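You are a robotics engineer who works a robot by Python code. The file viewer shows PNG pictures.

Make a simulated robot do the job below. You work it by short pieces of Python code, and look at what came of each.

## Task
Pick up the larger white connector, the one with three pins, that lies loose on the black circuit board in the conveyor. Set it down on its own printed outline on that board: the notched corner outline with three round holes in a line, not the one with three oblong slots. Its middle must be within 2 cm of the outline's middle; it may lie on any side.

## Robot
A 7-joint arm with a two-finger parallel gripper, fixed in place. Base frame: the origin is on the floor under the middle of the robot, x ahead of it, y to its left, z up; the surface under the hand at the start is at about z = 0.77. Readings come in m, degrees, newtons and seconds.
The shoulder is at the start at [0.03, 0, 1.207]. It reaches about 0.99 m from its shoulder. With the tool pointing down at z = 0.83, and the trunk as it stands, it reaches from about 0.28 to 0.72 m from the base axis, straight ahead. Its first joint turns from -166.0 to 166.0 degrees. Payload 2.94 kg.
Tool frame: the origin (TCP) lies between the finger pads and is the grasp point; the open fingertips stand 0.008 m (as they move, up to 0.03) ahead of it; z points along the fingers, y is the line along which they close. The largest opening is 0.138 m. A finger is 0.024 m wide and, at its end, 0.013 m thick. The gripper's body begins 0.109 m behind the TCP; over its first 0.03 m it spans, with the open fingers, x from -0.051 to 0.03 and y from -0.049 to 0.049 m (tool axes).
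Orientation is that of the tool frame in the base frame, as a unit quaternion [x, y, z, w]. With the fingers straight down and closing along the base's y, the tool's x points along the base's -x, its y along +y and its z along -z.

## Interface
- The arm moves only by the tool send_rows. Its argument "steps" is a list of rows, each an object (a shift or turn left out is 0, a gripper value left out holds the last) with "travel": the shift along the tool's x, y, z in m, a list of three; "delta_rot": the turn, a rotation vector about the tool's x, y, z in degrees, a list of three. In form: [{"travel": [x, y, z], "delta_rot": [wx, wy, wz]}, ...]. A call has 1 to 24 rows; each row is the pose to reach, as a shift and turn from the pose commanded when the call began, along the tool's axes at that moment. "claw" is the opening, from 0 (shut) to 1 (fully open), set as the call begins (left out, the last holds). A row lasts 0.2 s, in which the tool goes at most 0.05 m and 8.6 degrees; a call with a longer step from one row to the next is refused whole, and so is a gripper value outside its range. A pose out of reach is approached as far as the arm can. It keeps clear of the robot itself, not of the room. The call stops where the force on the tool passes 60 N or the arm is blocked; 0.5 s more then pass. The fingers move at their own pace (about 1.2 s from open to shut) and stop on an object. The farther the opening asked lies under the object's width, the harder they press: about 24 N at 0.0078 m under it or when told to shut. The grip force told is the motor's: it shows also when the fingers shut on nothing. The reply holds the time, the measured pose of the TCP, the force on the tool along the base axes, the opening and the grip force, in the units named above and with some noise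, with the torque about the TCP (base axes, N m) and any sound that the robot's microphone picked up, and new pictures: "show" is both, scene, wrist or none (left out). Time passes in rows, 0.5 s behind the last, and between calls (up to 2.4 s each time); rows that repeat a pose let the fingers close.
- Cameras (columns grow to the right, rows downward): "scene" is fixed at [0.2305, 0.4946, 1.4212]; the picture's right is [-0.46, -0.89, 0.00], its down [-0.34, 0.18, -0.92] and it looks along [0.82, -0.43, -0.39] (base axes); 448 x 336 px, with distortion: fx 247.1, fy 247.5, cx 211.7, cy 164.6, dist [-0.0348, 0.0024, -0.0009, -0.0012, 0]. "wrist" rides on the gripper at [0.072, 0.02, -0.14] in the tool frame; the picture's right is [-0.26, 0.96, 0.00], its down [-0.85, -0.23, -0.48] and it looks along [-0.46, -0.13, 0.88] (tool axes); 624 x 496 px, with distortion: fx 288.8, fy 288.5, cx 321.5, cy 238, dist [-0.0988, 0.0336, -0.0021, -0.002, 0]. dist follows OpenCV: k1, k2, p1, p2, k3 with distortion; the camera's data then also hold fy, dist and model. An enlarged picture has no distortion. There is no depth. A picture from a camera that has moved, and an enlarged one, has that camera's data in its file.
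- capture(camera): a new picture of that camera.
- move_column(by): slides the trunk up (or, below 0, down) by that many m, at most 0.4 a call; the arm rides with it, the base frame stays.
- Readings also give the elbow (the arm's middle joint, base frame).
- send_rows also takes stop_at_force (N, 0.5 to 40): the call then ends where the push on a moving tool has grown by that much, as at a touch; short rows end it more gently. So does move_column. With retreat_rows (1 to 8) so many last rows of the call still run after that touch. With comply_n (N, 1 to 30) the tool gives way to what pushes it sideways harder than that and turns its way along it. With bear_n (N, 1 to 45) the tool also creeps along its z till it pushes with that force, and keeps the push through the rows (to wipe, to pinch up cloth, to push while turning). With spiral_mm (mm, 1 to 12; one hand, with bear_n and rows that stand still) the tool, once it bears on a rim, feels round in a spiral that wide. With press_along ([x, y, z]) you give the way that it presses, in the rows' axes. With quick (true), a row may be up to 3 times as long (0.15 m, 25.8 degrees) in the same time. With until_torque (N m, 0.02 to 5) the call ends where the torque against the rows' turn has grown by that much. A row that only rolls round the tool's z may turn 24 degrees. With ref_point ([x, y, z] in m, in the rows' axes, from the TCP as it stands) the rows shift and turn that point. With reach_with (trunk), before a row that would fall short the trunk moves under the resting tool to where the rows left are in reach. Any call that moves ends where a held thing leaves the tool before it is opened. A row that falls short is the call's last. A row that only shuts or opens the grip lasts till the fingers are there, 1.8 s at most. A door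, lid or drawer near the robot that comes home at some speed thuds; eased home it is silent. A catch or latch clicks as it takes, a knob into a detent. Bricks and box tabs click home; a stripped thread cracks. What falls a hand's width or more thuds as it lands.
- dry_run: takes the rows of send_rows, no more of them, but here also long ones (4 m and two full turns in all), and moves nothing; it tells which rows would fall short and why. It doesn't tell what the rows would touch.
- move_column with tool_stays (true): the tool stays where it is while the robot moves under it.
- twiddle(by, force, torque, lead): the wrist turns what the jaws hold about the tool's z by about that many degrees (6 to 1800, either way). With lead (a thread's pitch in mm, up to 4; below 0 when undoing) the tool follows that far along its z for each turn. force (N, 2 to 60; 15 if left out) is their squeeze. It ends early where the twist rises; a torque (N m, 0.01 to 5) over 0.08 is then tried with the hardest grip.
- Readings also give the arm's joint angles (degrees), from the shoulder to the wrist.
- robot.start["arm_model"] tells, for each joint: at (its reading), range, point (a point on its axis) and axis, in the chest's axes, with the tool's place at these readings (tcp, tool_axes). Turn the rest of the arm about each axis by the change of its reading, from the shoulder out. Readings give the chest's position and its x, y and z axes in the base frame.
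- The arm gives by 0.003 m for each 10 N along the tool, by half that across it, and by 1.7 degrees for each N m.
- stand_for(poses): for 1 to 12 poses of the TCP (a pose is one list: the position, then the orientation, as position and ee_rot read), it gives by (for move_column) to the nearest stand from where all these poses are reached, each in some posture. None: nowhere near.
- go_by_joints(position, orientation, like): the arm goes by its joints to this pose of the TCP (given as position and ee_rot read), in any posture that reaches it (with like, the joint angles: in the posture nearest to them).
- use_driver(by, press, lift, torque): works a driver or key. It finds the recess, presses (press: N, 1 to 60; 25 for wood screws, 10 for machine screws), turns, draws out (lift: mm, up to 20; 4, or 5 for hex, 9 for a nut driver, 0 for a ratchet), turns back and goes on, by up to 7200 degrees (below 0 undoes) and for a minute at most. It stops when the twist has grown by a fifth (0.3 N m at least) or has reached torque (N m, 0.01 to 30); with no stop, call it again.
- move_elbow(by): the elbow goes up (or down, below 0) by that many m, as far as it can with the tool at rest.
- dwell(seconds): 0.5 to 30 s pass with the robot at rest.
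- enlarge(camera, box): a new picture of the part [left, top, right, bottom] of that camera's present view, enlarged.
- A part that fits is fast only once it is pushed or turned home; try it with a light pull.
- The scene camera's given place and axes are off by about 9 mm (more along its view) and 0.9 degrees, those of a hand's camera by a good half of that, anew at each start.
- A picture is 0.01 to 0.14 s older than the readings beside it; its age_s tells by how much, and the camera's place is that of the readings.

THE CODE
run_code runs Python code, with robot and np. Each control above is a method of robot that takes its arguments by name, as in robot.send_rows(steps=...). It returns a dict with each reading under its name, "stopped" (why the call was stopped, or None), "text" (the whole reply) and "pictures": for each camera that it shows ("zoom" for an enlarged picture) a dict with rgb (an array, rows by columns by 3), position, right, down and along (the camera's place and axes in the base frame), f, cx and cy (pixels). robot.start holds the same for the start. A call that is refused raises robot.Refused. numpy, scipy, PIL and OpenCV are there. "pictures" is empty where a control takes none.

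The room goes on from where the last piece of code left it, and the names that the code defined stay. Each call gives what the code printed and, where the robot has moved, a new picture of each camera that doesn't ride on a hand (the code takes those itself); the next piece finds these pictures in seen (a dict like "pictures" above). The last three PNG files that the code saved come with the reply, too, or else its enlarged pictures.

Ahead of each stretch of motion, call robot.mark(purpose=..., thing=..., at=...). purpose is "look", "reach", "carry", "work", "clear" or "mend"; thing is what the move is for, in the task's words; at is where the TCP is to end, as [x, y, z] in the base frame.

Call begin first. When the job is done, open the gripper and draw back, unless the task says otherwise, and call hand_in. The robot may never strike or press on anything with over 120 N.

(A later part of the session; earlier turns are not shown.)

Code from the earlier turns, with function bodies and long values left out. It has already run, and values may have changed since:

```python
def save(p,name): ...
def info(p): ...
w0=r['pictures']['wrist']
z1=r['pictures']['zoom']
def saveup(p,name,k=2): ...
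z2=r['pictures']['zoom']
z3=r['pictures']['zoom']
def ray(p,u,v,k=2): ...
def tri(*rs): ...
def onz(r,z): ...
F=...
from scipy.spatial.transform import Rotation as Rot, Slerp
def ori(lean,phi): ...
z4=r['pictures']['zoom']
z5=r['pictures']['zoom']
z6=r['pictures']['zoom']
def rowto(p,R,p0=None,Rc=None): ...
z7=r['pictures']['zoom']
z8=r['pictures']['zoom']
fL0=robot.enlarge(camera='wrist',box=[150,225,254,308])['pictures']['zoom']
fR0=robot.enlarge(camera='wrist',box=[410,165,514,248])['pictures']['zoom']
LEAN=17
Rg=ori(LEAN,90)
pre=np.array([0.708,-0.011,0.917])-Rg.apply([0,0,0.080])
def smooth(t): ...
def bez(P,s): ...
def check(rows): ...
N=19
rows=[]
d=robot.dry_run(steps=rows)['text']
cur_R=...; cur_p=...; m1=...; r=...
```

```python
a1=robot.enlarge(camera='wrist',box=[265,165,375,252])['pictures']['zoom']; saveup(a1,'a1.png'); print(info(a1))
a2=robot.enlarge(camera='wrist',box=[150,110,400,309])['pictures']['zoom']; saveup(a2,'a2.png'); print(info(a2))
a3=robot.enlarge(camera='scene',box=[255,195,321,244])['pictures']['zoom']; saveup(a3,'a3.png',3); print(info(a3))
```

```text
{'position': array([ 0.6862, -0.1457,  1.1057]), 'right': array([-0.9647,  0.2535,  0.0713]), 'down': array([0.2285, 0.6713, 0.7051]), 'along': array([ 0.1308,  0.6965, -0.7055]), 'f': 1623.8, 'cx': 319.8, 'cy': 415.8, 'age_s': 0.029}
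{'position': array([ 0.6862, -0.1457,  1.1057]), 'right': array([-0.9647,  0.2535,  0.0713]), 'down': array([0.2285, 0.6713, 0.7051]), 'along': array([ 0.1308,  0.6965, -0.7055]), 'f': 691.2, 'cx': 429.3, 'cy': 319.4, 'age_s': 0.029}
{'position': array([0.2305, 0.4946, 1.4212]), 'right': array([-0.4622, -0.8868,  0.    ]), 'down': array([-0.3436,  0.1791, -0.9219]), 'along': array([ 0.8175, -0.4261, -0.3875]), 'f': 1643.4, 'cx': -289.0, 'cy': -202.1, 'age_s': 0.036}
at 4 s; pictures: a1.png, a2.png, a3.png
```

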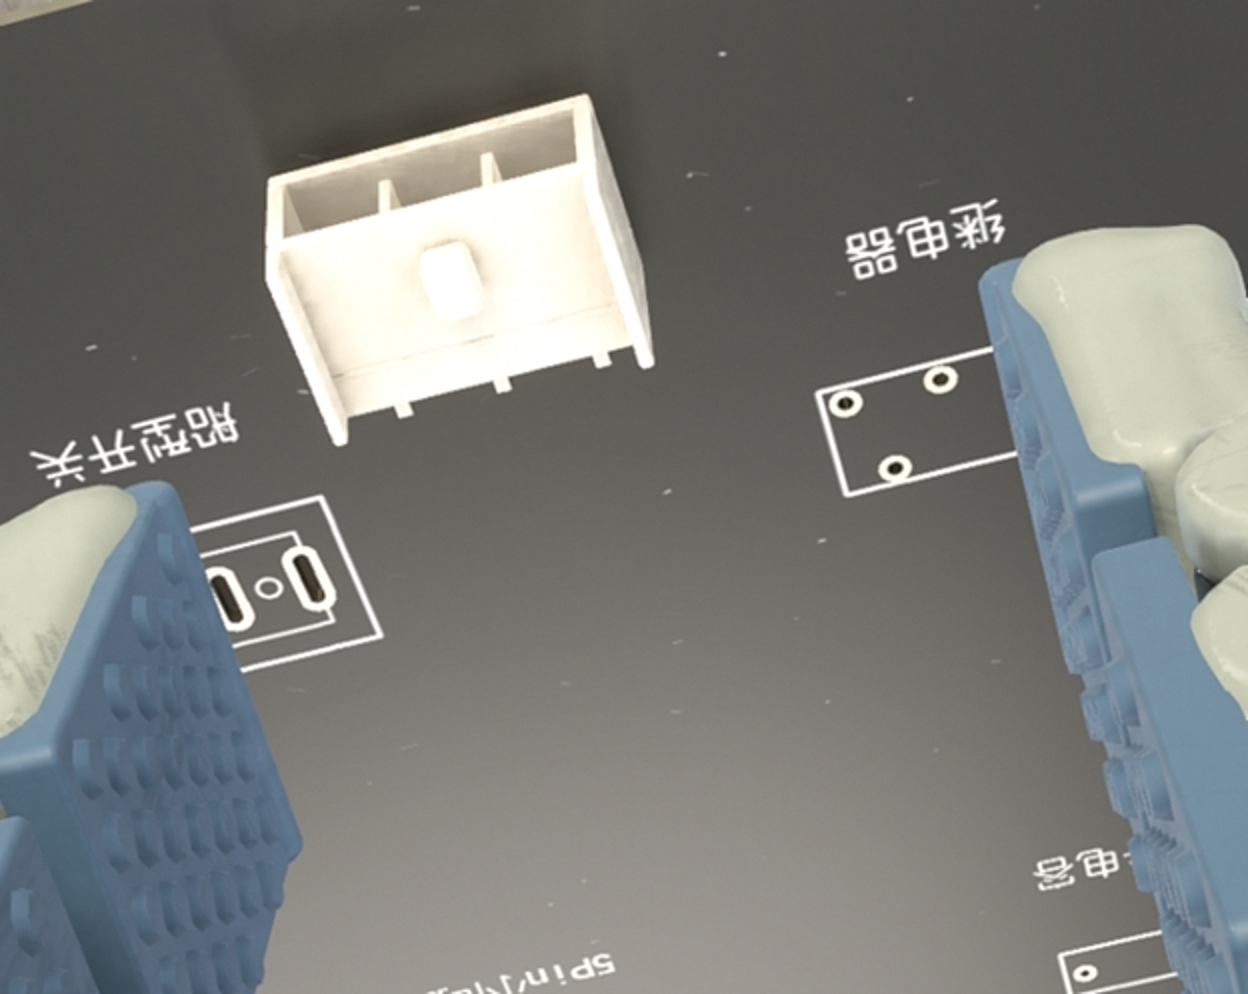

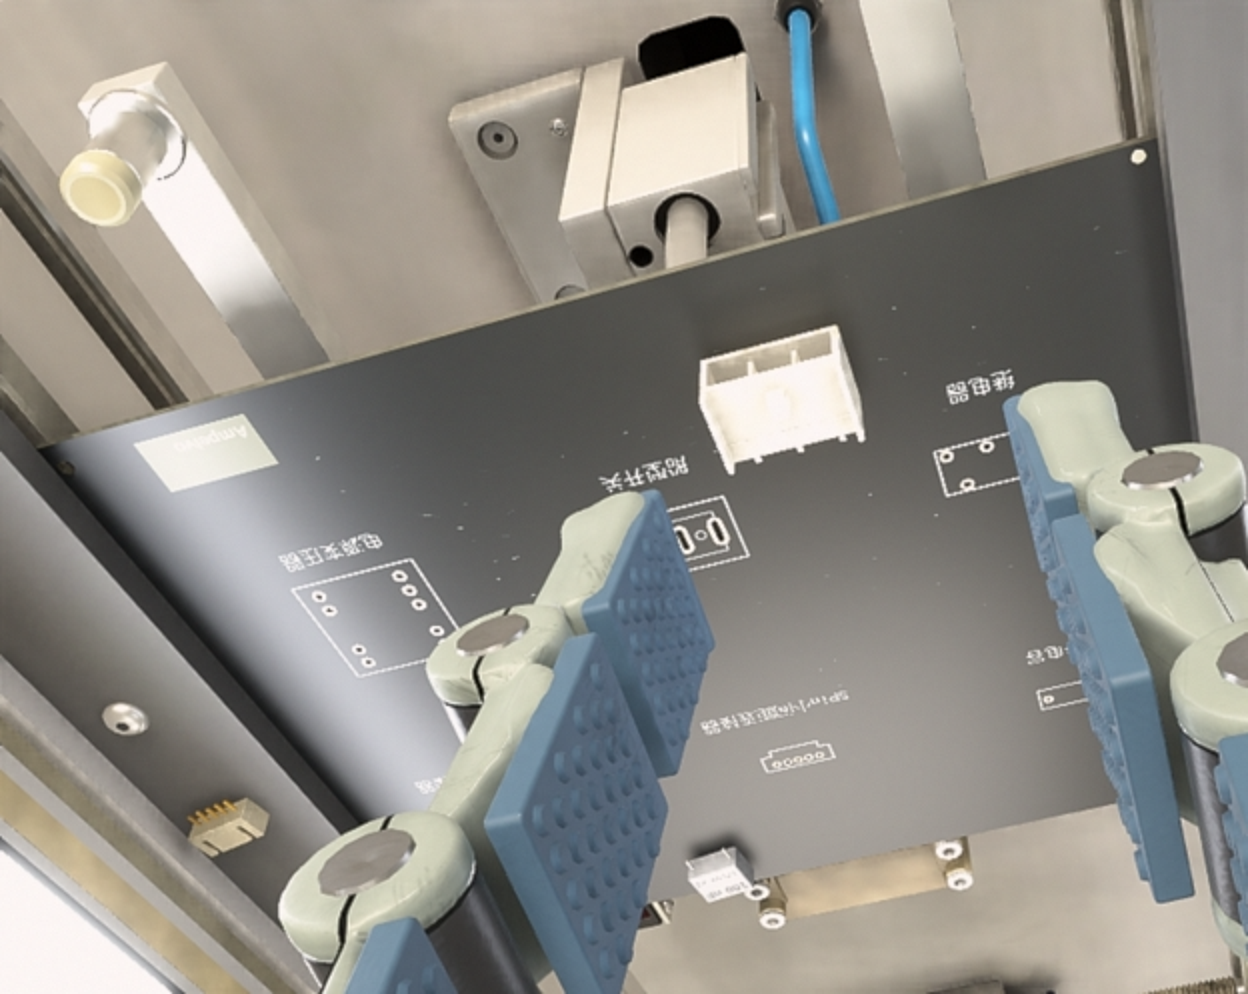

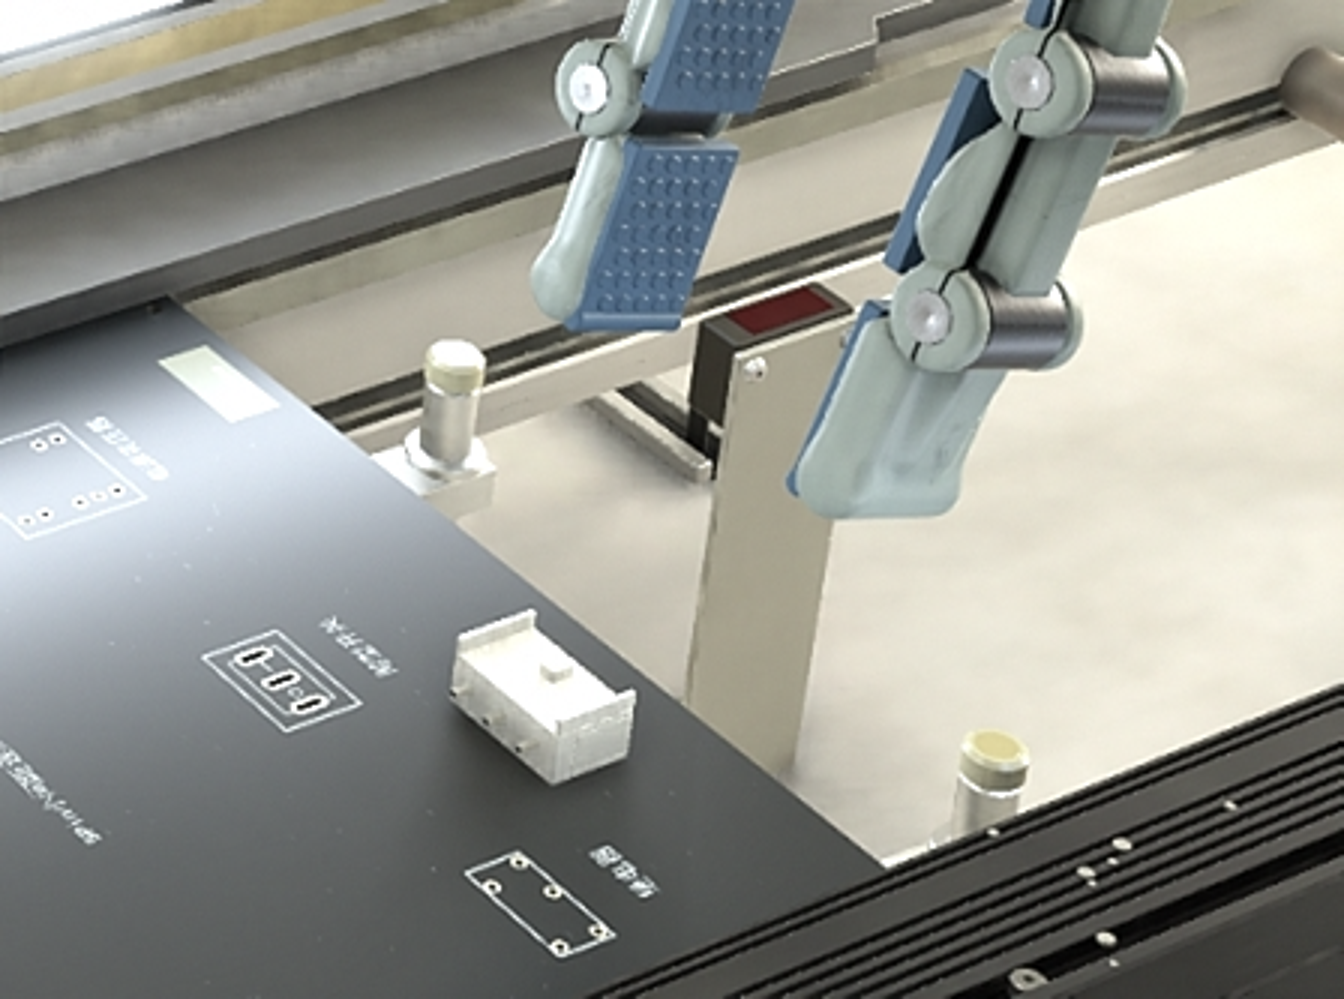

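```python
from scipy.optimize import least_squares
# obs: (name, picture, cam, k, (u,v))
obs=[]
def add(n,*L):
    for p,uv in L: obs.append((n,p,uv))
for p in (z1,z6,fL0,fR0,a1,a2): p['cam']='w'; p['k']=2
for p in (z2,z3): p['cam']='s'; p['k']=2
for p in (z4,z5,a3): p['cam']='s'; p['k']=3
for n,(a,p,b) in F.items():
    if n[0] in 'hsrt': add('B'+n,(z1,a),(p,b))
add('Bs1',(a1,(309,578))); add('Br5',(a1,(845,403)))
add('Br3',(z1,(370,248)),(z3,(554,486)),(a1,(940,379)))
add('Br4',(z1,(419,264)),(z3,(493,482)),(a1,(895,468)))
add('Bt1',(a2,(399,576))); add('Bt3',(a2,(319,596))); add('Bt4',(a2,(368,662)))
add('Bsw1',(z1,(381,492)),(z3,(363,299)),(a1,(322,496)))
add('Bsw2',(z1,(471,474)),(z3,(290,327)),(a1,(382,636)))
add('B5a',(z1,(833,412)),(z2,(509,572)),(a2,(821,755)))
add('B5b',(z1,(835,459)),(z2,(471,536)),(a2,(777,764)))
add('screw',(z6,(869,657)),(z2,(399,14)),(a2,(122,724)))
add('c_far_back_top',(z1,(227,544)),(z3,(533,207)),(a1,(267,281)))
add('c_far_pin_top',(z1,(317,524)),(z3,(459,232)),(a1,(335,446)))
add('c_near_pin_top',(z3,(560,321)),(a1,(654,365)))
add('c_near_back_bot',(z1,(191,390)),(z3,(628,352)),(a1,(588,94)))
add('c_near_pin_bot',(z1,(282,370)),(z3,(556,380)))
add('pin1',(z1,(316,404)),(z3,(521,343)),(a1,(603,365)))
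add('pin3',(z1,(327,479)),(z3,(455,291)),(a1,(406,416)))
names=sorted({o[0] for o in obs})
X0={n:tri(*[ray(p,*uv,k=p['k']) for m,p,uv in obs if m==n])[0] for n in names}
T0=(np.array(robot.start['position']),Rot.from_quat(robot.start['ee_rot'])); T1=(np.array(m1['position']),Rot.from_quat(m1['ee_rot']))
# finger obs: state, side(y sign), xsign, kind
fo=[(0,-1,1,'tip',fL0,(638,178)),(0,-1,-1,'tip',fL0,(835,548)),(0,1,1,'tip',fR0,(339,212)),(0,1,-1,'tip',fR0,(372,660)),
(0,-1,-1,'rear',fL0,(580,957)),(0,1,1,'rear',fR0,(686,455)),(0,1,-1,'rear',fR0,(697,968)),
(1,-1,1,'tip',a1,(172,484)),(1,-1,-1,'tip',a1,(304,852)),(1,1,1,'tip',a1,(978,274)),(1,-1,1,'rear',a1,(50,752)),(1,1,1,'rear',a1,(1078,500)),
(1,-1,-1,'tip',a3,(580,331)),(1,-1,1,'tip',a3,(679,329)),(1,1,-1,'tip',a3,(786,488)),(1,-1,-1,'rear',a3,(645,147)),(1,-1,1,'rear',a3,(738,149)),
(0,-1,-1,'tip',z5,(740,754)),(0,-1,1,'tip',z5,(825,783)),
(1,-1,1,'h',a2,(492,633)),(1,1,1,'h',a2,(1162,467)),(1,-1,-1,'h',a3,(588,90)),(1,1,-1,'h',a3,(928,318)),(0,1,1,'h',fR0,(1082,366))]
def cam(p,cw,cs):
    c=cw if p['cam']=='w' else cs
    M=np.array([p['right'],p['down'],p['along']]).T
    return np.array(p['position'])+M@c[:3], M@Rot.from_rotvec(c[3:]).as_matrix()
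def proj(p,X,cw,cs):
    o,M=cam(p,cw,cs); q=M.T@(X-o)
    return (np.array([p['cx']+p['f']*q[0]/q[2],p['cy']+p['f']*q[1]/q[2]])+0.5)*p['k']-0.5
def res(x):
    cw,cs,zb,fp,dp=x[:6],x[6:12],x[12],x[13:21],x[21:27]; P=dict(zip(names,x[27:].reshape(-1,3)))
    r=[cw[:3]/0.004,cw[3:]/np.radians(0.4),cs[:3]/0.008,cs[3:]/np.radians(0.7),dp[:3]/0.0005,dp[3:]/np.radians(0.1)]
    for n,p,uv in obs:
        c=cw+dp if (p is z1 or p is z6) else cw
        r.append((proj(p,P[n],c,cs)-uv)/(1.5 if n[0]=='B' else 3))
    r.append([(P[n][2]-zb)/0.0001 for n in names if n[0]=='B'])
    zt0,zt1,dl,hw,L,hx,hy,hz=fp
    r.append([(zt0-0.008)/0.001,(hw-0.012)/0.0005,dl/0.002])
    for st,sy,sx,kind,p,uv in fo:
        w=(0.138,0.0456)[st]; zt=(zt0,zt1)[st]; T=(T0,T1)[st]
        q={'tip':[sx*hw,sy*(w/2+dl),zt],'rear':[sx*hw,sy*(w/2+dl),zt-L],'h':[sx*hx,sy*(w/2+hy),zt-hz]}[kind]
        r.append((proj(p,T[0]+T[1].apply(q),cw,cs)-uv)/(8 if p['cam']=='w' else 4))
    return np.concatenate([np.ravel(a) for a in r])
x0=np.concatenate([np.zeros(12),[0.912],[0.008,0.028,0.001,0.012,0.028,0.014,0.012,0.03],np.zeros(6),np.ravel([X0[n] for n in names])])
S=least_squares(res,x0,loss='soft_l1',x_scale=0.001)
x=S.x; cw,cs,zb=x[:6],x[6:12],x[12]; P=dict(zip(names,x[27:].reshape(-1,3)))
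sd=np.sqrt(np.diag(np.linalg.inv(S.jac.T@S.jac)))
print('cost',S.cost,len(S.fun)); print(cw[:3],np.degrees(cw[3:]),cs[:3],np.degrees(cs[3:])); print('zb',zb,sd[12],'fp',x[13:21],sd[13:21])
for n in names: print(n,P[n])
print(sd[27:30]); print(np.round(S.fun[-2*len(fo):].reshape(-1,2),1).tolist())
```

```text
cost 26.56937564759597 225
[0.0019 0.0023 0.0019] [ 0.4174 -0.2498 -0.2023] [-0.0056 -0.0006  0.001 ] [-0.2703 -0.5643 -0.1644]
zb 0.8989197844094313 0.0011309863864499723 fp [0.008  0.0297 0.0012 0.0119 0.0334 0.0137 0.014  0.037 ] [0.001  0.0011 0.0003 0.0002 0.0004 0.0004 0.0004 0.0006]
B5a [0.742  0.0922 0.8989]
B5b [0.7523 0.0922 0.8989]
Bh1 [0.8071 0.0913 0.8989]
Bh2 [0.8151 0.0911 0.8989]
Bh3 [0.8231 0.0911 0.8989]
Br1 [0.6779 0.0176 0.8989]
Br2 [0.6779 0.0253 0.8989]
Br3 [0.6884 0.0175 0.8989]
Br4 [0.6936 0.0253 0.8989]
Br5 [0.6962 0.0176 0.8989]
Bs1 [0.7425 0.0216 0.899 ]
Bs3 [0.7571 0.0217 0.8989]
Bsw1 [0.7388 0.0138 0.8989]
Bsw2 [0.7388 0.0296 0.8989]
Bt1 [0.8056 0.0134 0.8989]
Bt2 [0.8055 0.0331 0.8989]
Bt3 [0.8227 0.0133 0.8989]
Bt4 [0.8228 0.0329 0.8989]
c_far_back_top [ 0.7328 -0.0158  0.912 ]
c_far_pin_top [ 0.733  -0.0001  0.9118]
c_near_back_bot [ 0.7082 -0.0159  0.8992]
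c_near_pin_bot [ 0.7079 -0.0002  0.8996]
c_near_pin_top [0.7083 0.0003 0.9112]
pin1 [0.7128 0.0037 0.905 ]
pin3 [0.7286 0.0039 0.9048]
screw [0.8709 0.025  0.9089]
[0.0004 0.0007 0.0011]
[[0.2, 0.2], [-0.1, -0.2], [2.0, -0.1], [2.1, -1.1], [2.2, 0.6], [-1.6, 1.0], [-1.0, 1.6], [-1.8, -0.4], [-1.8, -1.2], [2.8, -1.1], [1.1, -0.4], [-1.3, 0.2], [-1.3, -0.4], [-0.7, 0.2], [1.0, -0.0], [-0.1, -0.3], [2.1, -0.1], [0.2, -0.5], [-0.8, 0.1], [-0.4, -0.2], [0.5, -0.2], [0.2, -0.5], [0.3, 0.0], [-0.5, 0.0]]
at 4 s; pictures: none, as the robot has not moved
```

```python
def move(pts,R=None,N=8,**kw):
    global cur_p,cur_R
    R=cur_R if R is None else R
    sl=Slerp([0,1],Rot.concatenate([cur_R,R]))
    rows=[rowto(bez([cur_p]+list(pts),smooth(i/N)),sl(smooth(i/N))) for i in range(1,N+1)]
    d=robot.dry_run(steps=rows)['text']; print(check(rows),d)
    assert d.startswith('every')
    r=robot.send_rows(steps=rows,**kw); print(r['text'])
    if r['stopped']: cur_p=np.array(r['position'])
    else: cur_p=np.array(pts[-1],float)
    cur_R=R
    return r
grasp=np.array([0.721,-0.0153,0.9332])
p2=grasp-Rg.apply([0,0,0.015])
robot.mark(purpose='reach',thing='the larger white connector with three pins',at=[float(v) for v in grasp])
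m2=move([grasp-Rg.apply([0,0,0.035]),p2],N=6)
b1=robot.enlarge(camera='wrist',box=[265,170,375,257])['pictures']['zoom']; saveup(b1,'b1.png'); print(info(b1))
b2=robot.enlarge(camera='wrist',box=[140,120,390,319])['pictures']['zoom']; saveup(b2,'b2.png')
b3=robot.enlarge(camera='scene',box=[258,208,306,244])['pictures']['zoom']; saveup(b3,'b3.png',3)
```

```text
(np.float64(0.012703527982857394), np.float64(0.0)) every row is in reach
clock: 5.7
position: [0.7188, -0.0204, 0.949]
ee_rot: [-0.698, 0.701, 0.104, 0.104]
ft_force: [0.8, -0.6, 1.1]
wrist_torque: [-0.01, 0.02, -0.01]
grip_width: 0.0456
grasp_force: 0.1
joint angles: [15.4, 73.7, 24.4, 36.0, -6.7, 74.3, -95.6]
elbow: [0.3743, -0.0823, 1.2778]
joints allow a turn about the tool's z of: [280.0, -80.0]
trunk travel left (down, up): [-0.427, 0.027]
chest position: [-0.0003, -0.0003, 1.2065]
chest axes: [[1.0, 0.0, -0.0002], [0.0, 1.0, 0.0], [0.0002, 0.0, 1.0]]
{'position': array([ 0.6992, -0.13  ,  1.0606]), 'right': array([-0.9642,  0.2534,  0.0778]), 'down': array([0.2334, 0.6722, 0.7027]), 'along': array([ 0.1257,  0.6956, -0.7073]), 'f': 1625.2, 'cx': 320.1, 'cy': 387.4, 'age_s': 0.04}
at 6 s; pictures: scene, b1.png, b2.png, b3.png
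```

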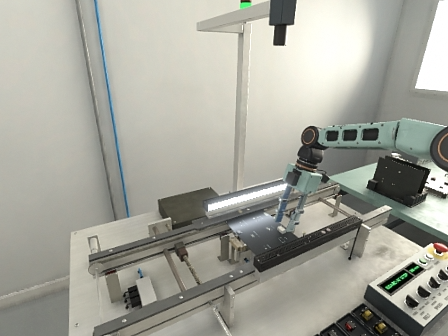

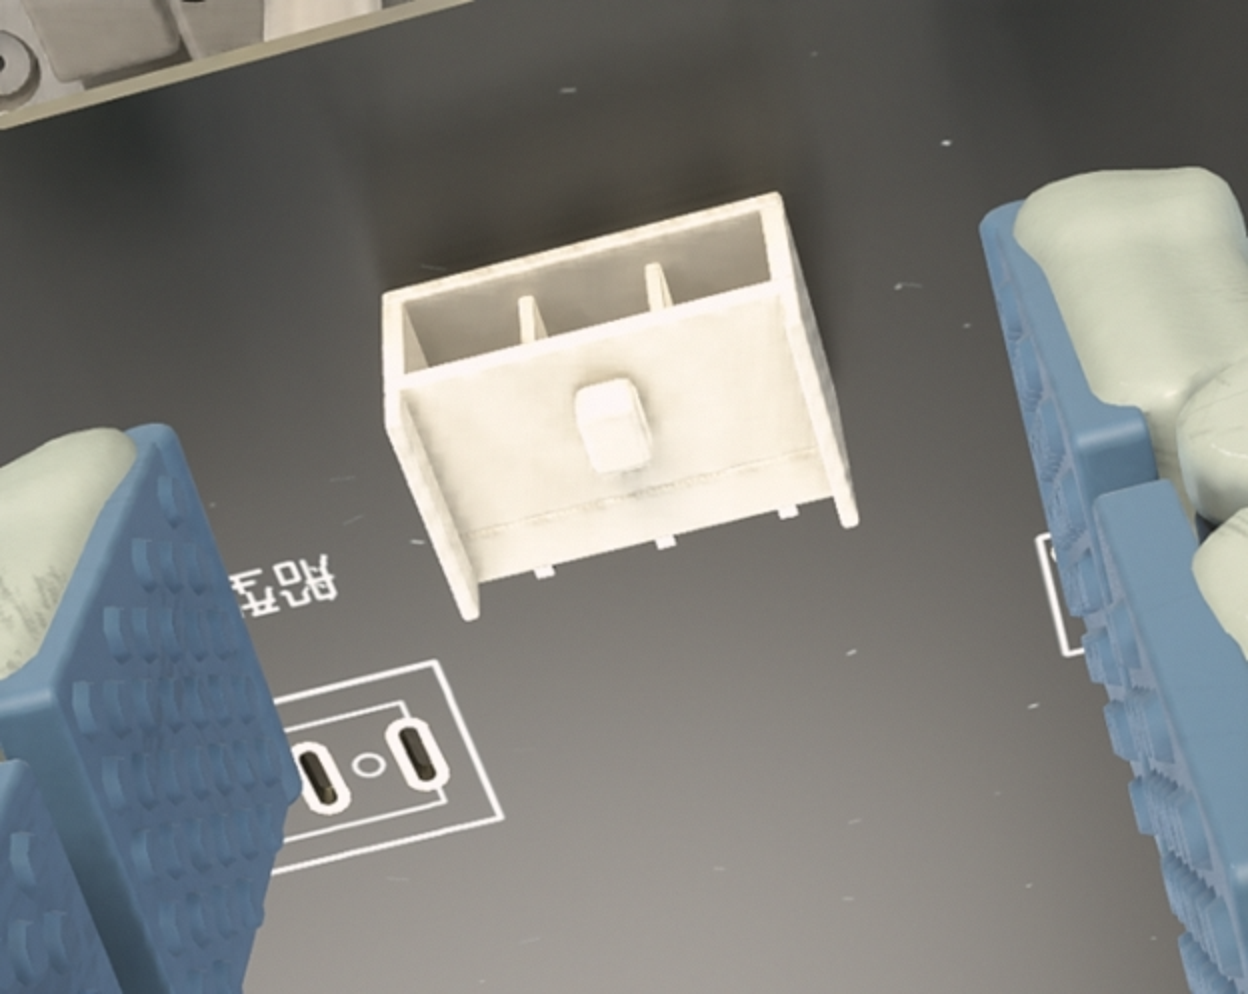

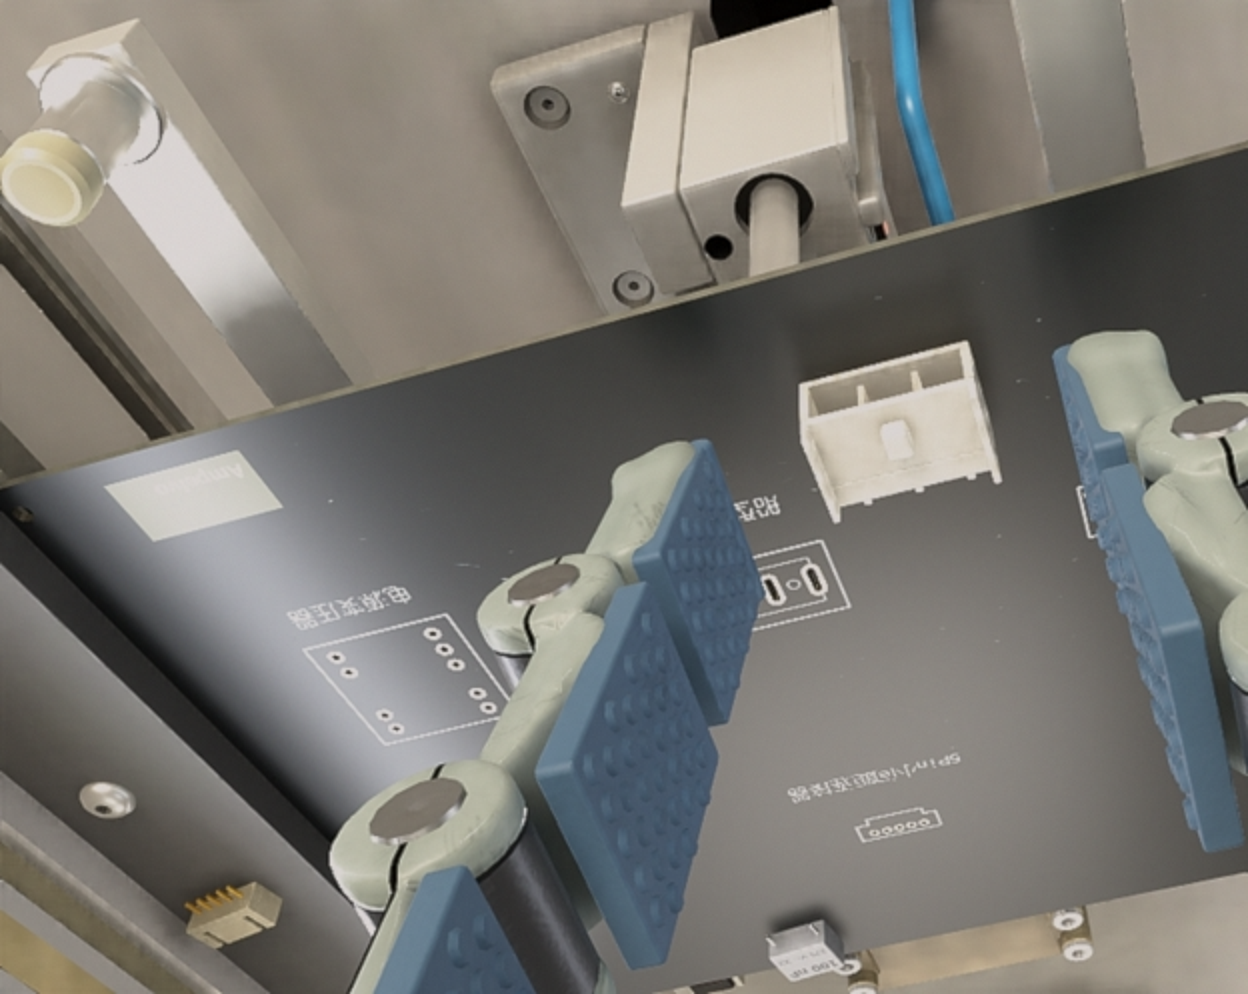

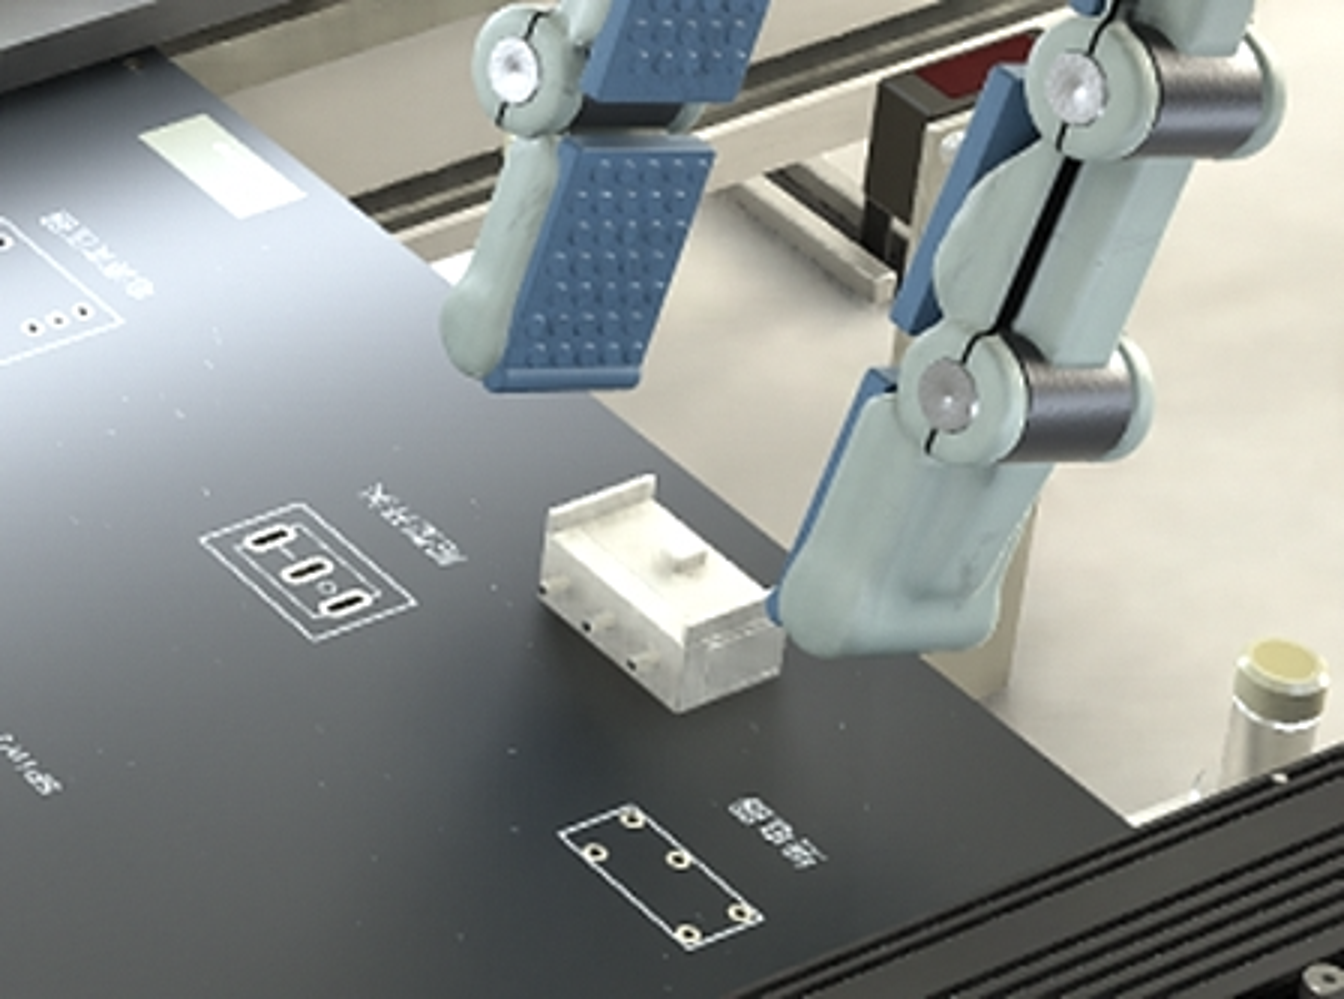

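```python
for p in (b1,b2): p['cam']='w'; p['k']=2
b3['cam']='s'; b3['k']=3
new=[('Bs1',b1,(417,753)),('Bsw1',b1,(436,661)),('Bsw2',b1,(502,818)),('c_far_back_top',b1,(386,428)),('c_far_pin_top',b1,(465,621)),('c_near_pin_top',b1,(859,524)),('c_near_back_bot',b1,(779,192)),
('Bt1',b2,(432,634)),('Bt2',b2,(488,707)),('Bt3',b2,(336,657)),('Bt4',b2,(396,728)),('B5a',b2,(924,822)),('B5b',b2,(874,832)),('screw',b2,(104,804))]
def toolpose(p):
    # tool pose implied by the given camera pose
    M=np.array([p['right'],p['down'],p['along']]).T
    M0=np.array([w0['right'],w0['down'],w0['along']]).T
    return M
for n,p,uv in new: print(n,proj(p,P[n],cw,cs)-uv)
def r2(d): return np.concatenate([proj(p,P[n],cw+d,cs)-uv for n,p,uv in new]+[d[3:]/np.radians(0.15)])
d=least_squares(r2,np.zeros(6),x_scale=0.001); print(d.x[:3],np.degrees(d.x[3:]),np.abs(d.fun).max())
T2=(np.array(m2['position']),Rot.from_quat(m2['ee_rot']))
for q,uv in (([-0.0119,-0.024,0.0297],(497,392)),([0.0119,-0.024,0.0297],(636,388)),([-0.0137,-0.0368,-0.0073],(513,68)),([-0.0137,0.0368,-0.0073],(946,396))):
    print(proj(b3,T2[0]+T2[1].apply(q),cw,cs)-uv, T2[0]+T2[1].apply(q))
def ray2(p,uv):
    o,M=cam(p,cw,cs); u=(np.array(uv)+0.5)/p['k']-0.5
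    d=M@np.array([(u[0]-p['cx'])/p['f'],(u[1]-p['cy'])/p['f'],1]); return o,d/np.linalg.norm(d)
print('low corner far finger',tri(ray2(b1,(172,426)),ray2(b3,(636,388))))
print('high corner far finger',tri(ray2(b1,(303,795)),ray2(b3,(497,392))))
print('conn far back top',tri(ray2(b1,(386,428)),ray2(b3,(651,474))))
print('board',tri(ray2(b1,(436,661)),ray2(b3,(415,602))))
print(cur_p)
```

```text
Bs1 [-21.5113 -10.8943]
Bsw1 [-22.9429 -11.5236]
Bsw2 [-21.3057 -10.8287]
c_far_back_top [-24.4231 -13.0969]
c_far_pin_top [-25.5195 -13.5502]
c_near_pin_top [-25.7319 -15.2784]
c_near_back_bot [-25.9455 -13.9091]
Bt1 [-9.6536 -4.7362]
Bt2 [-8.7876 -3.1449]
Bt3 [-9.2725 -4.4418]
Bt4 [-8.5984 -3.1134]
B5a [-6.7696 -3.3919]
B5b [-6.7747 -2.5023]
screw [-10.8865  -0.9379]
[-0.0011 -0.0012 -0.0001] [-0.098  -0.0921 -0.1322] 1.5398391359831294
[10.7657 -9.9153] [ 0.7429 -0.0005  0.924 ]
[10.5814 -9.8   ] [ 0.7428 -0.0232  0.9171]
[12.9645 -7.1887] [ 0.7557 -0.0096  0.9599]
[14.9487 -8.6082] [ 0.6821 -0.0093  0.96  ]
low corner far finger (array([ 0.7423, -0.0214,  0.9164]), [np.float64(0.0002046084856220431), np.float64(0.00020460848562223018)])
high corner far finger (array([0.7423, 0.0015, 0.9235]), [np.float64(6.717710880402594e-05), np.float64(6.71771088043221e-05)])
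conn far back top (array([ 0.7317, -0.0149,  0.9128]), [np.float64(0.00014392221501828285), np.float64(0.0001439222150181652)])
board (array([0.7378, 0.0148, 0.8998]), [np.float64(0.0003640587450717075), np.float64(0.0003640587450713519)])
[ 0.721  -0.0197  0.9475]
at 6 s; pictures: none, as the robot has not moved
```

```python
grasp=cur_p+np.array([0.0008,0.0036,-0.0146])
robot.mark(purpose='reach',thing='the larger white connector with three pins',at=[float(v) for v in grasp])
m3=move([grasp],N=4,stop_at_force=5)
if not m3['stopped']:
    m4=robot.send_rows(steps=[{'travel':[0,0,0]}],claw=0.0185/0.138); print(m4['text'])
g1=robot.enlarge(camera='wrist',box=[265,170,375,257])['pictures']['zoom']; saveup(g1,'g1.png')
g3=robot.enlarge(camera='scene',box=[258,208,306,244])['pictures']['zoom']; saveup(g3,'g3.png',3)
```

```text
(np.float64(0.005176377383122256), np.float64(0.0)) every row is in reach
clock: 6.9
position: [0.721, -0.0153, 0.9333]
ee_rot: [-0.698, 0.701, 0.104, 0.104]
ft_force: [-0.5, -0.3, -0.1]
wrist_torque: [0.01, -0.01, -0.05]
grip_width: 0.0456
grasp_force: 0.1
joint angles: [15.0, 74.9, 24.2, 35.9, -6.8, 73.1, -95.6]
elbow: [0.3754, -0.0761, 1.2719]
joints allow a turn about the tool's z of: [280.0, -80.0]
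trunk travel left (down, up): [-0.427, 0.027]
chest position: [-0.0004, -0.0003, 1.2065]
chest axes: [[1.0, 0.0, -0.0001], [0.0, 1.0, 0.0], [0.0001, 0.0, 1.0]]
clock: 7.9
position: [0.721, -0.0154, 0.9338]
ee_rot: [-0.698, 0.701, 0.104, 0.104]
ft_force: [0.4, 0.5, 0.3]
mean force: [0.19, 0.05, -0.18]
wrist_torque: [-0.01, -0.04, -0.01]
grip_width: 0.0247
grasp_force: 18.8
joint angles: [15.0, 74.9, 24.2, 35.8, -6.8, 73.1, -95.6]
elbow: [0.3754, -0.0761, 1.2719]
joints allow a turn about the tool's z of: [280.0, -80.0]
trunk travel left (down, up): [-0.427, 0.027]
chest position: [-0.0005, -0.0003, 1.2065]
chest axes: [[1.0, 0.0, 0.0], [0.0, 1.0, 0.0], [0.0, 0.0, 1.0]]
at 8 s; pictures: scene, g1.png, g3.png
```

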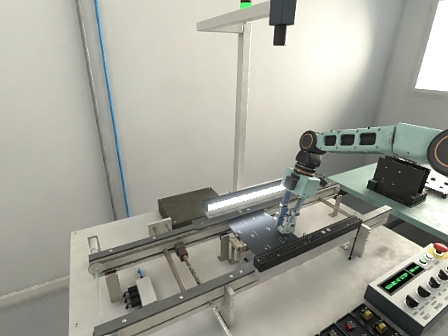

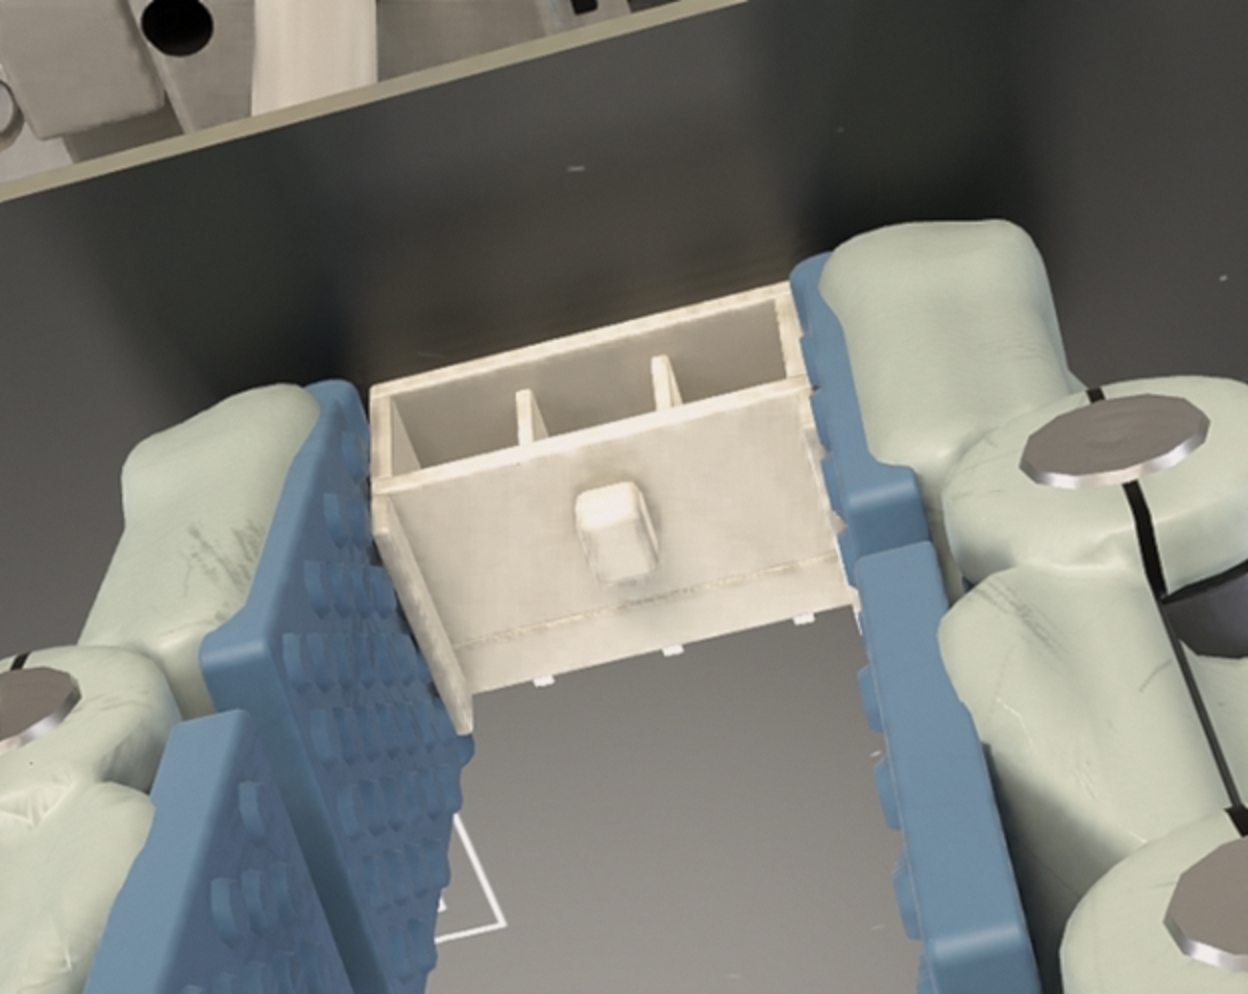

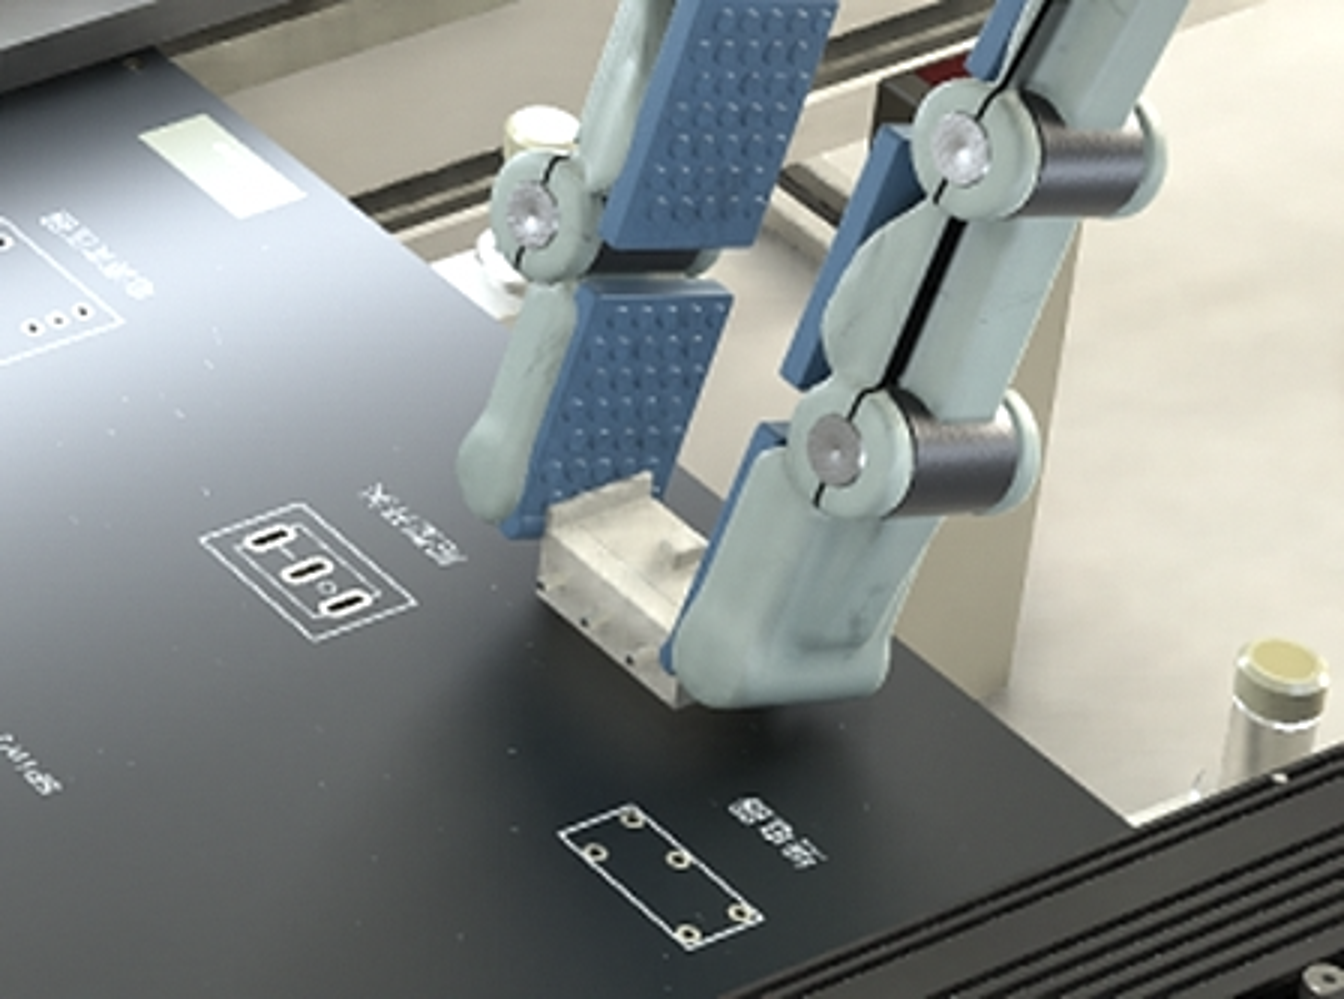

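```python
oc=[onz(ray2(z2,uv),zb) for uv in ((195,292),(277,374),(343,351),(262,270))]
print(oc,np.mean(oc,axis=0)); OM=np.mean(oc,axis=0)
print('cap',[onz(ray2(z2,uv),zb+0.006) for uv in ((172,468),(222,447),(273,492),(222,513))])
Rp=ori(LEAN,0)
place=np.array([OM[0]-0.008,OM[1],grasp[2]])
above=place+[0,0,0.010]
print(place,robot.dry_run(steps=[rowto(above,Rp),rowto(place-[0,0,0.003],Rp),rowto(place+[0.004,0,0],Rp)])['text'])
N=20; rows=[]
for i in range(1,N+1):
    t=i/N; s=smooth(t); sr=smooth(np.clip((t-0.08)/0.86,0,1))
    rows.append(rowto(bez([cur_p,cur_p+[0,0,0.055],above+[-0.03,-0.01,0.04],above],s),ori(LEAN,90*(1-sr))))
d=robot.dry_run(steps=rows)['text']; print(check(rows),d)
if d.startswith('every') and check(rows)[1]<8.5:
    robot.mark(purpose='carry',thing='the larger white connector, to its printed outline with three round holes',at=[float(v) for v in place])
    m5=robot.send_rows(steps=rows); print(m5['text']); cur_p=above.copy(); cur_R=Rp
    h1=robot.enlarge(camera='wrist',box=[255,155,385,258])['pictures']['zoom']; saveup(h1,'h1.png')
    h3=robot.enlarge(camera='scene',box=[222,200,270,236])['pictures']['zoom']; saveup(h3,'h3.png',3)
```

```text
[array([0.8277, 0.0972, 0.8989]), array([0.8019, 0.0971, 0.8989]), array([0.8021, 0.0835, 0.8989]), array([0.8278, 0.0833, 0.8989])] [0.8149 0.0903 0.8989]
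cap [array([0.7825, 0.1307, 0.9049]), array([0.7833, 0.1204, 0.9049]), array([0.7698, 0.1193, 0.9049]), array([0.7692, 0.1295, 0.9049])]
[0.8069 0.0903 0.9329] every row is in reach
(np.float64(0.013956724626524393), np.float64(7.8304426025381675)) every row is in reach
clock: 12.3
position: [0.8058, 0.0914, 0.9434]
ee_rot: [0.002, 0.989, -0.002, 0.148]
ft_force: [0.4, -0.3, -0.5]
wrist_torque: [-0.02, 0.0, 0.02]
grip_width: 0.0247
grasp_force: 19.2
joint angles: [-8.3, 74.7, -3.0, 31.7, 0.5, 56.8, 7.8]
elbow: [0.3825, 0.0495, 1.2698]
joints allow a turn about the tool's z of: [170.0, -190.0]
trunk travel left (down, up): [-0.427, 0.027]
chest position: [-0.0004, -0.0003, 1.2065]
chest axes: [[1.0, 0.0, -0.0001], [0.0, 1.0, 0.0], [0.0001, 0.0, 1.0]]
at 12 s; pictures: scene, h1.png, h3.png
```

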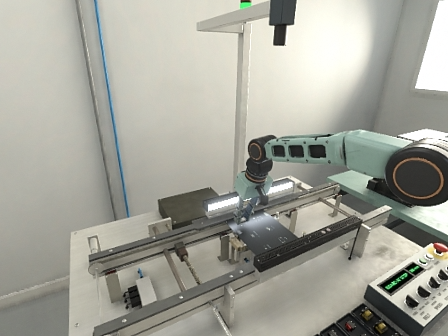

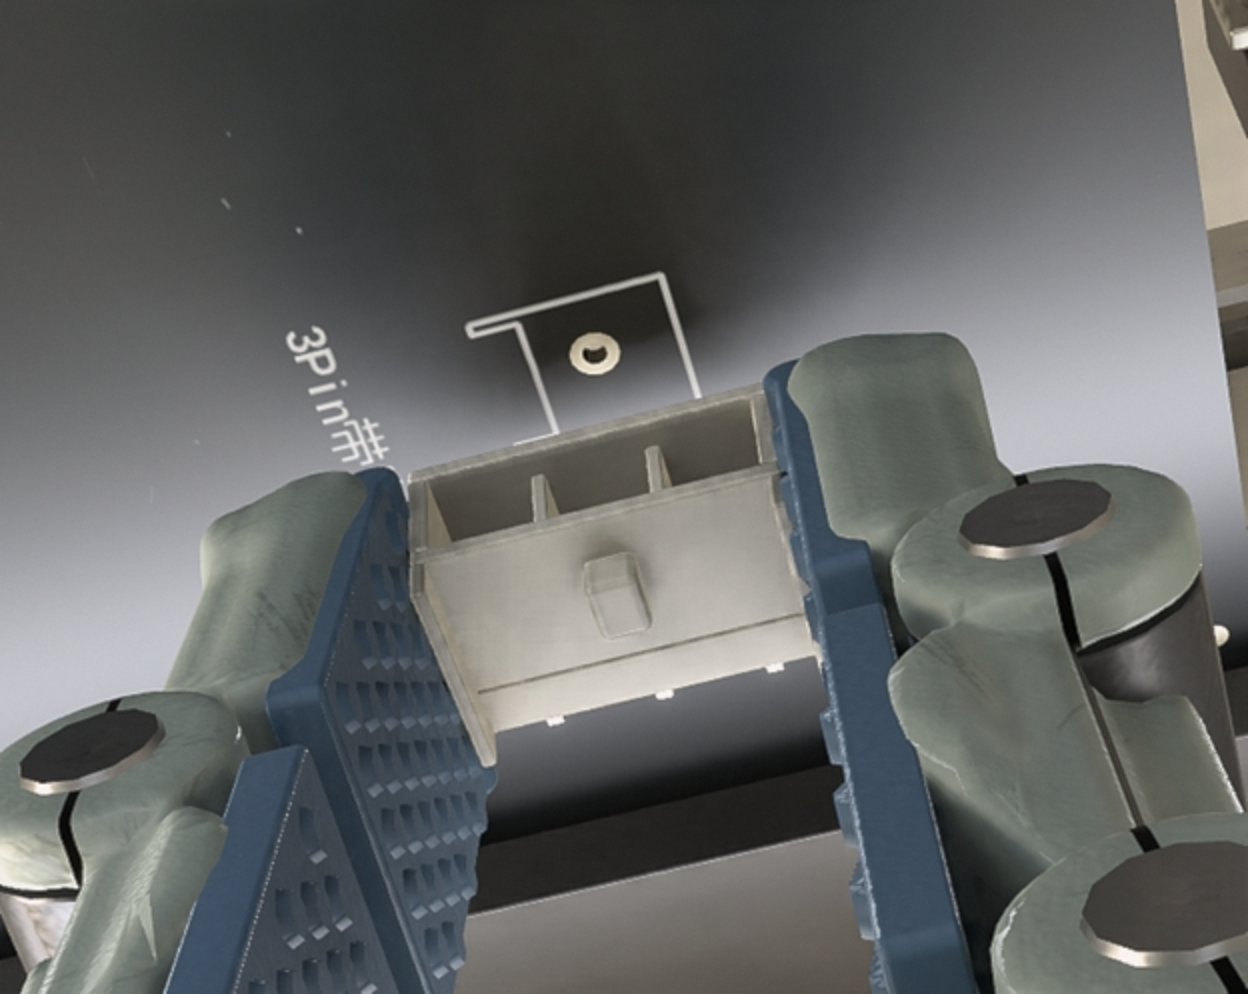

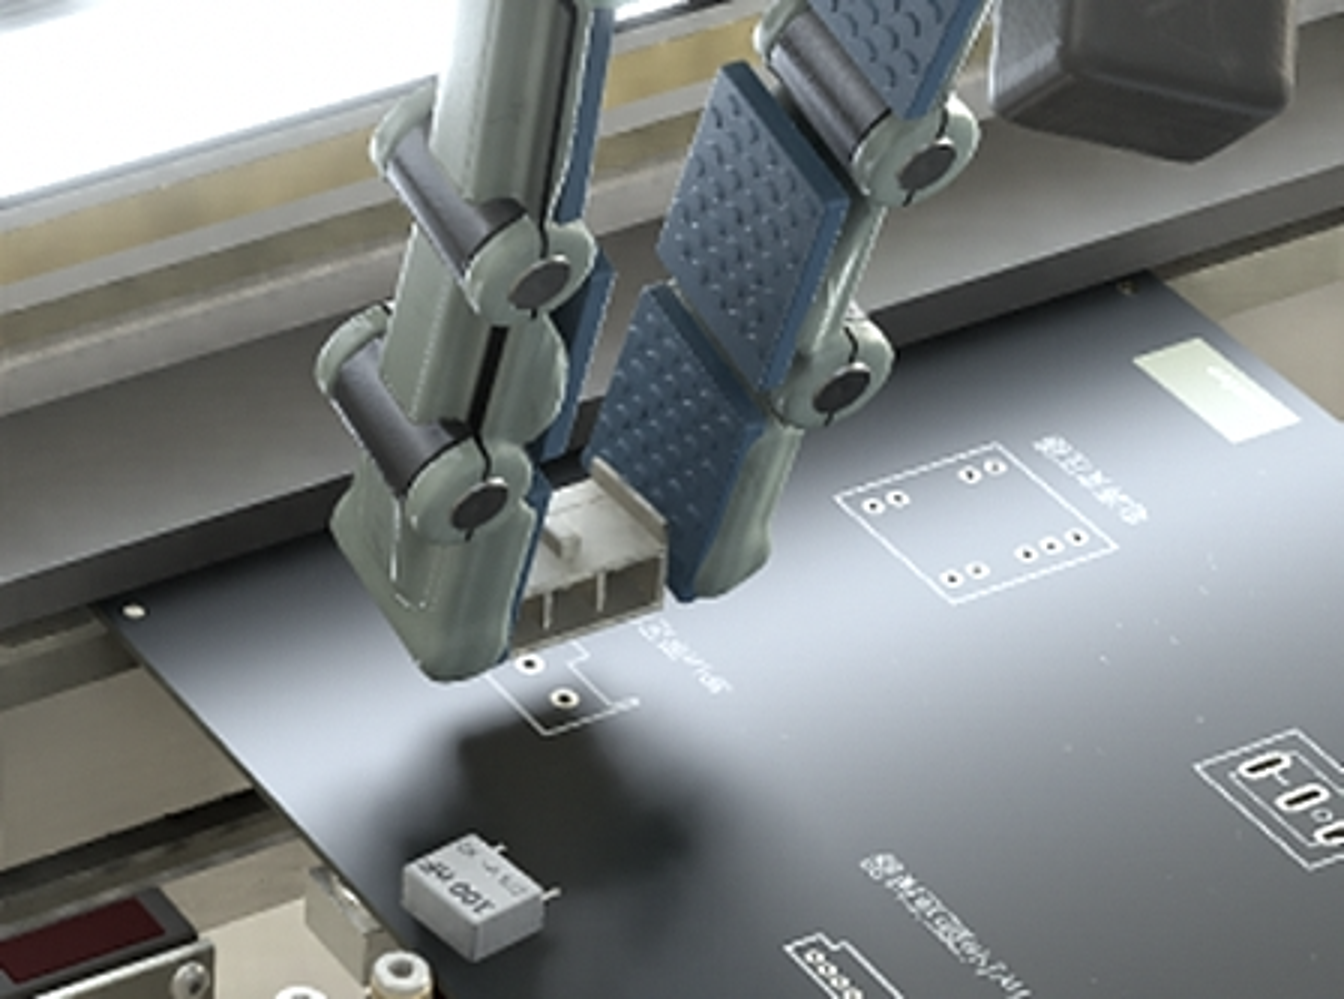

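```python
h1['cam']='w';h1['k']=2;h3['cam']='s';h3['k']=3
print('hole1',tri(ray2(h1,(595,353)),ray2(h3,(564,698))))
print('corner',tri(ray2(h1,(662,274)),ray2(h3,(549,734))))
print('corner2',tri(ray2(h1,(467,327)),ray2(h3,(639,704))))
print('conn bottom -y back',tri(ray2(h1,(409,474)),ray2(h3,(661,608))))
print('conn top -y back',tri(ray2(h1,(411,598)),ray2(h3,(666,522))))
print('conn top -y pin',tri(ray2(h1,(485,768)),ray2(h3,(598,458))))
```

```text
hole1 (array([0.8093, 0.0903, 0.8976]), [np.float64(0.00040716846902447964), np.float64(0.0004071684690245291)])
corner (array([0.8038, 0.0963, 0.8981]), [np.float64(0.0006209352878683283), np.float64(0.0006209352878683688)])
corner2 (array([0.8049, 0.0822, 0.897 ]), [np.float64(0.0005436101956055739), np.float64(0.0005436101956056117)])
conn bottom -y back (array([0.8085, 0.0768, 0.9072]), [np.float64(0.00034135129530683854), np.float64(0.00034135129530681345)])
conn top -y back (array([0.8085, 0.0769, 0.9201]), [np.float64(0.00034368292366958997), np.float64(0.0003436829236693611)])
conn top -y pin (array([0.8237, 0.0771, 0.9207]), [np.float64(0.0006700041785430943), np.float64(0.0006700041785428583)])
at 12 s; pictures: none, as the robot has not moved
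```

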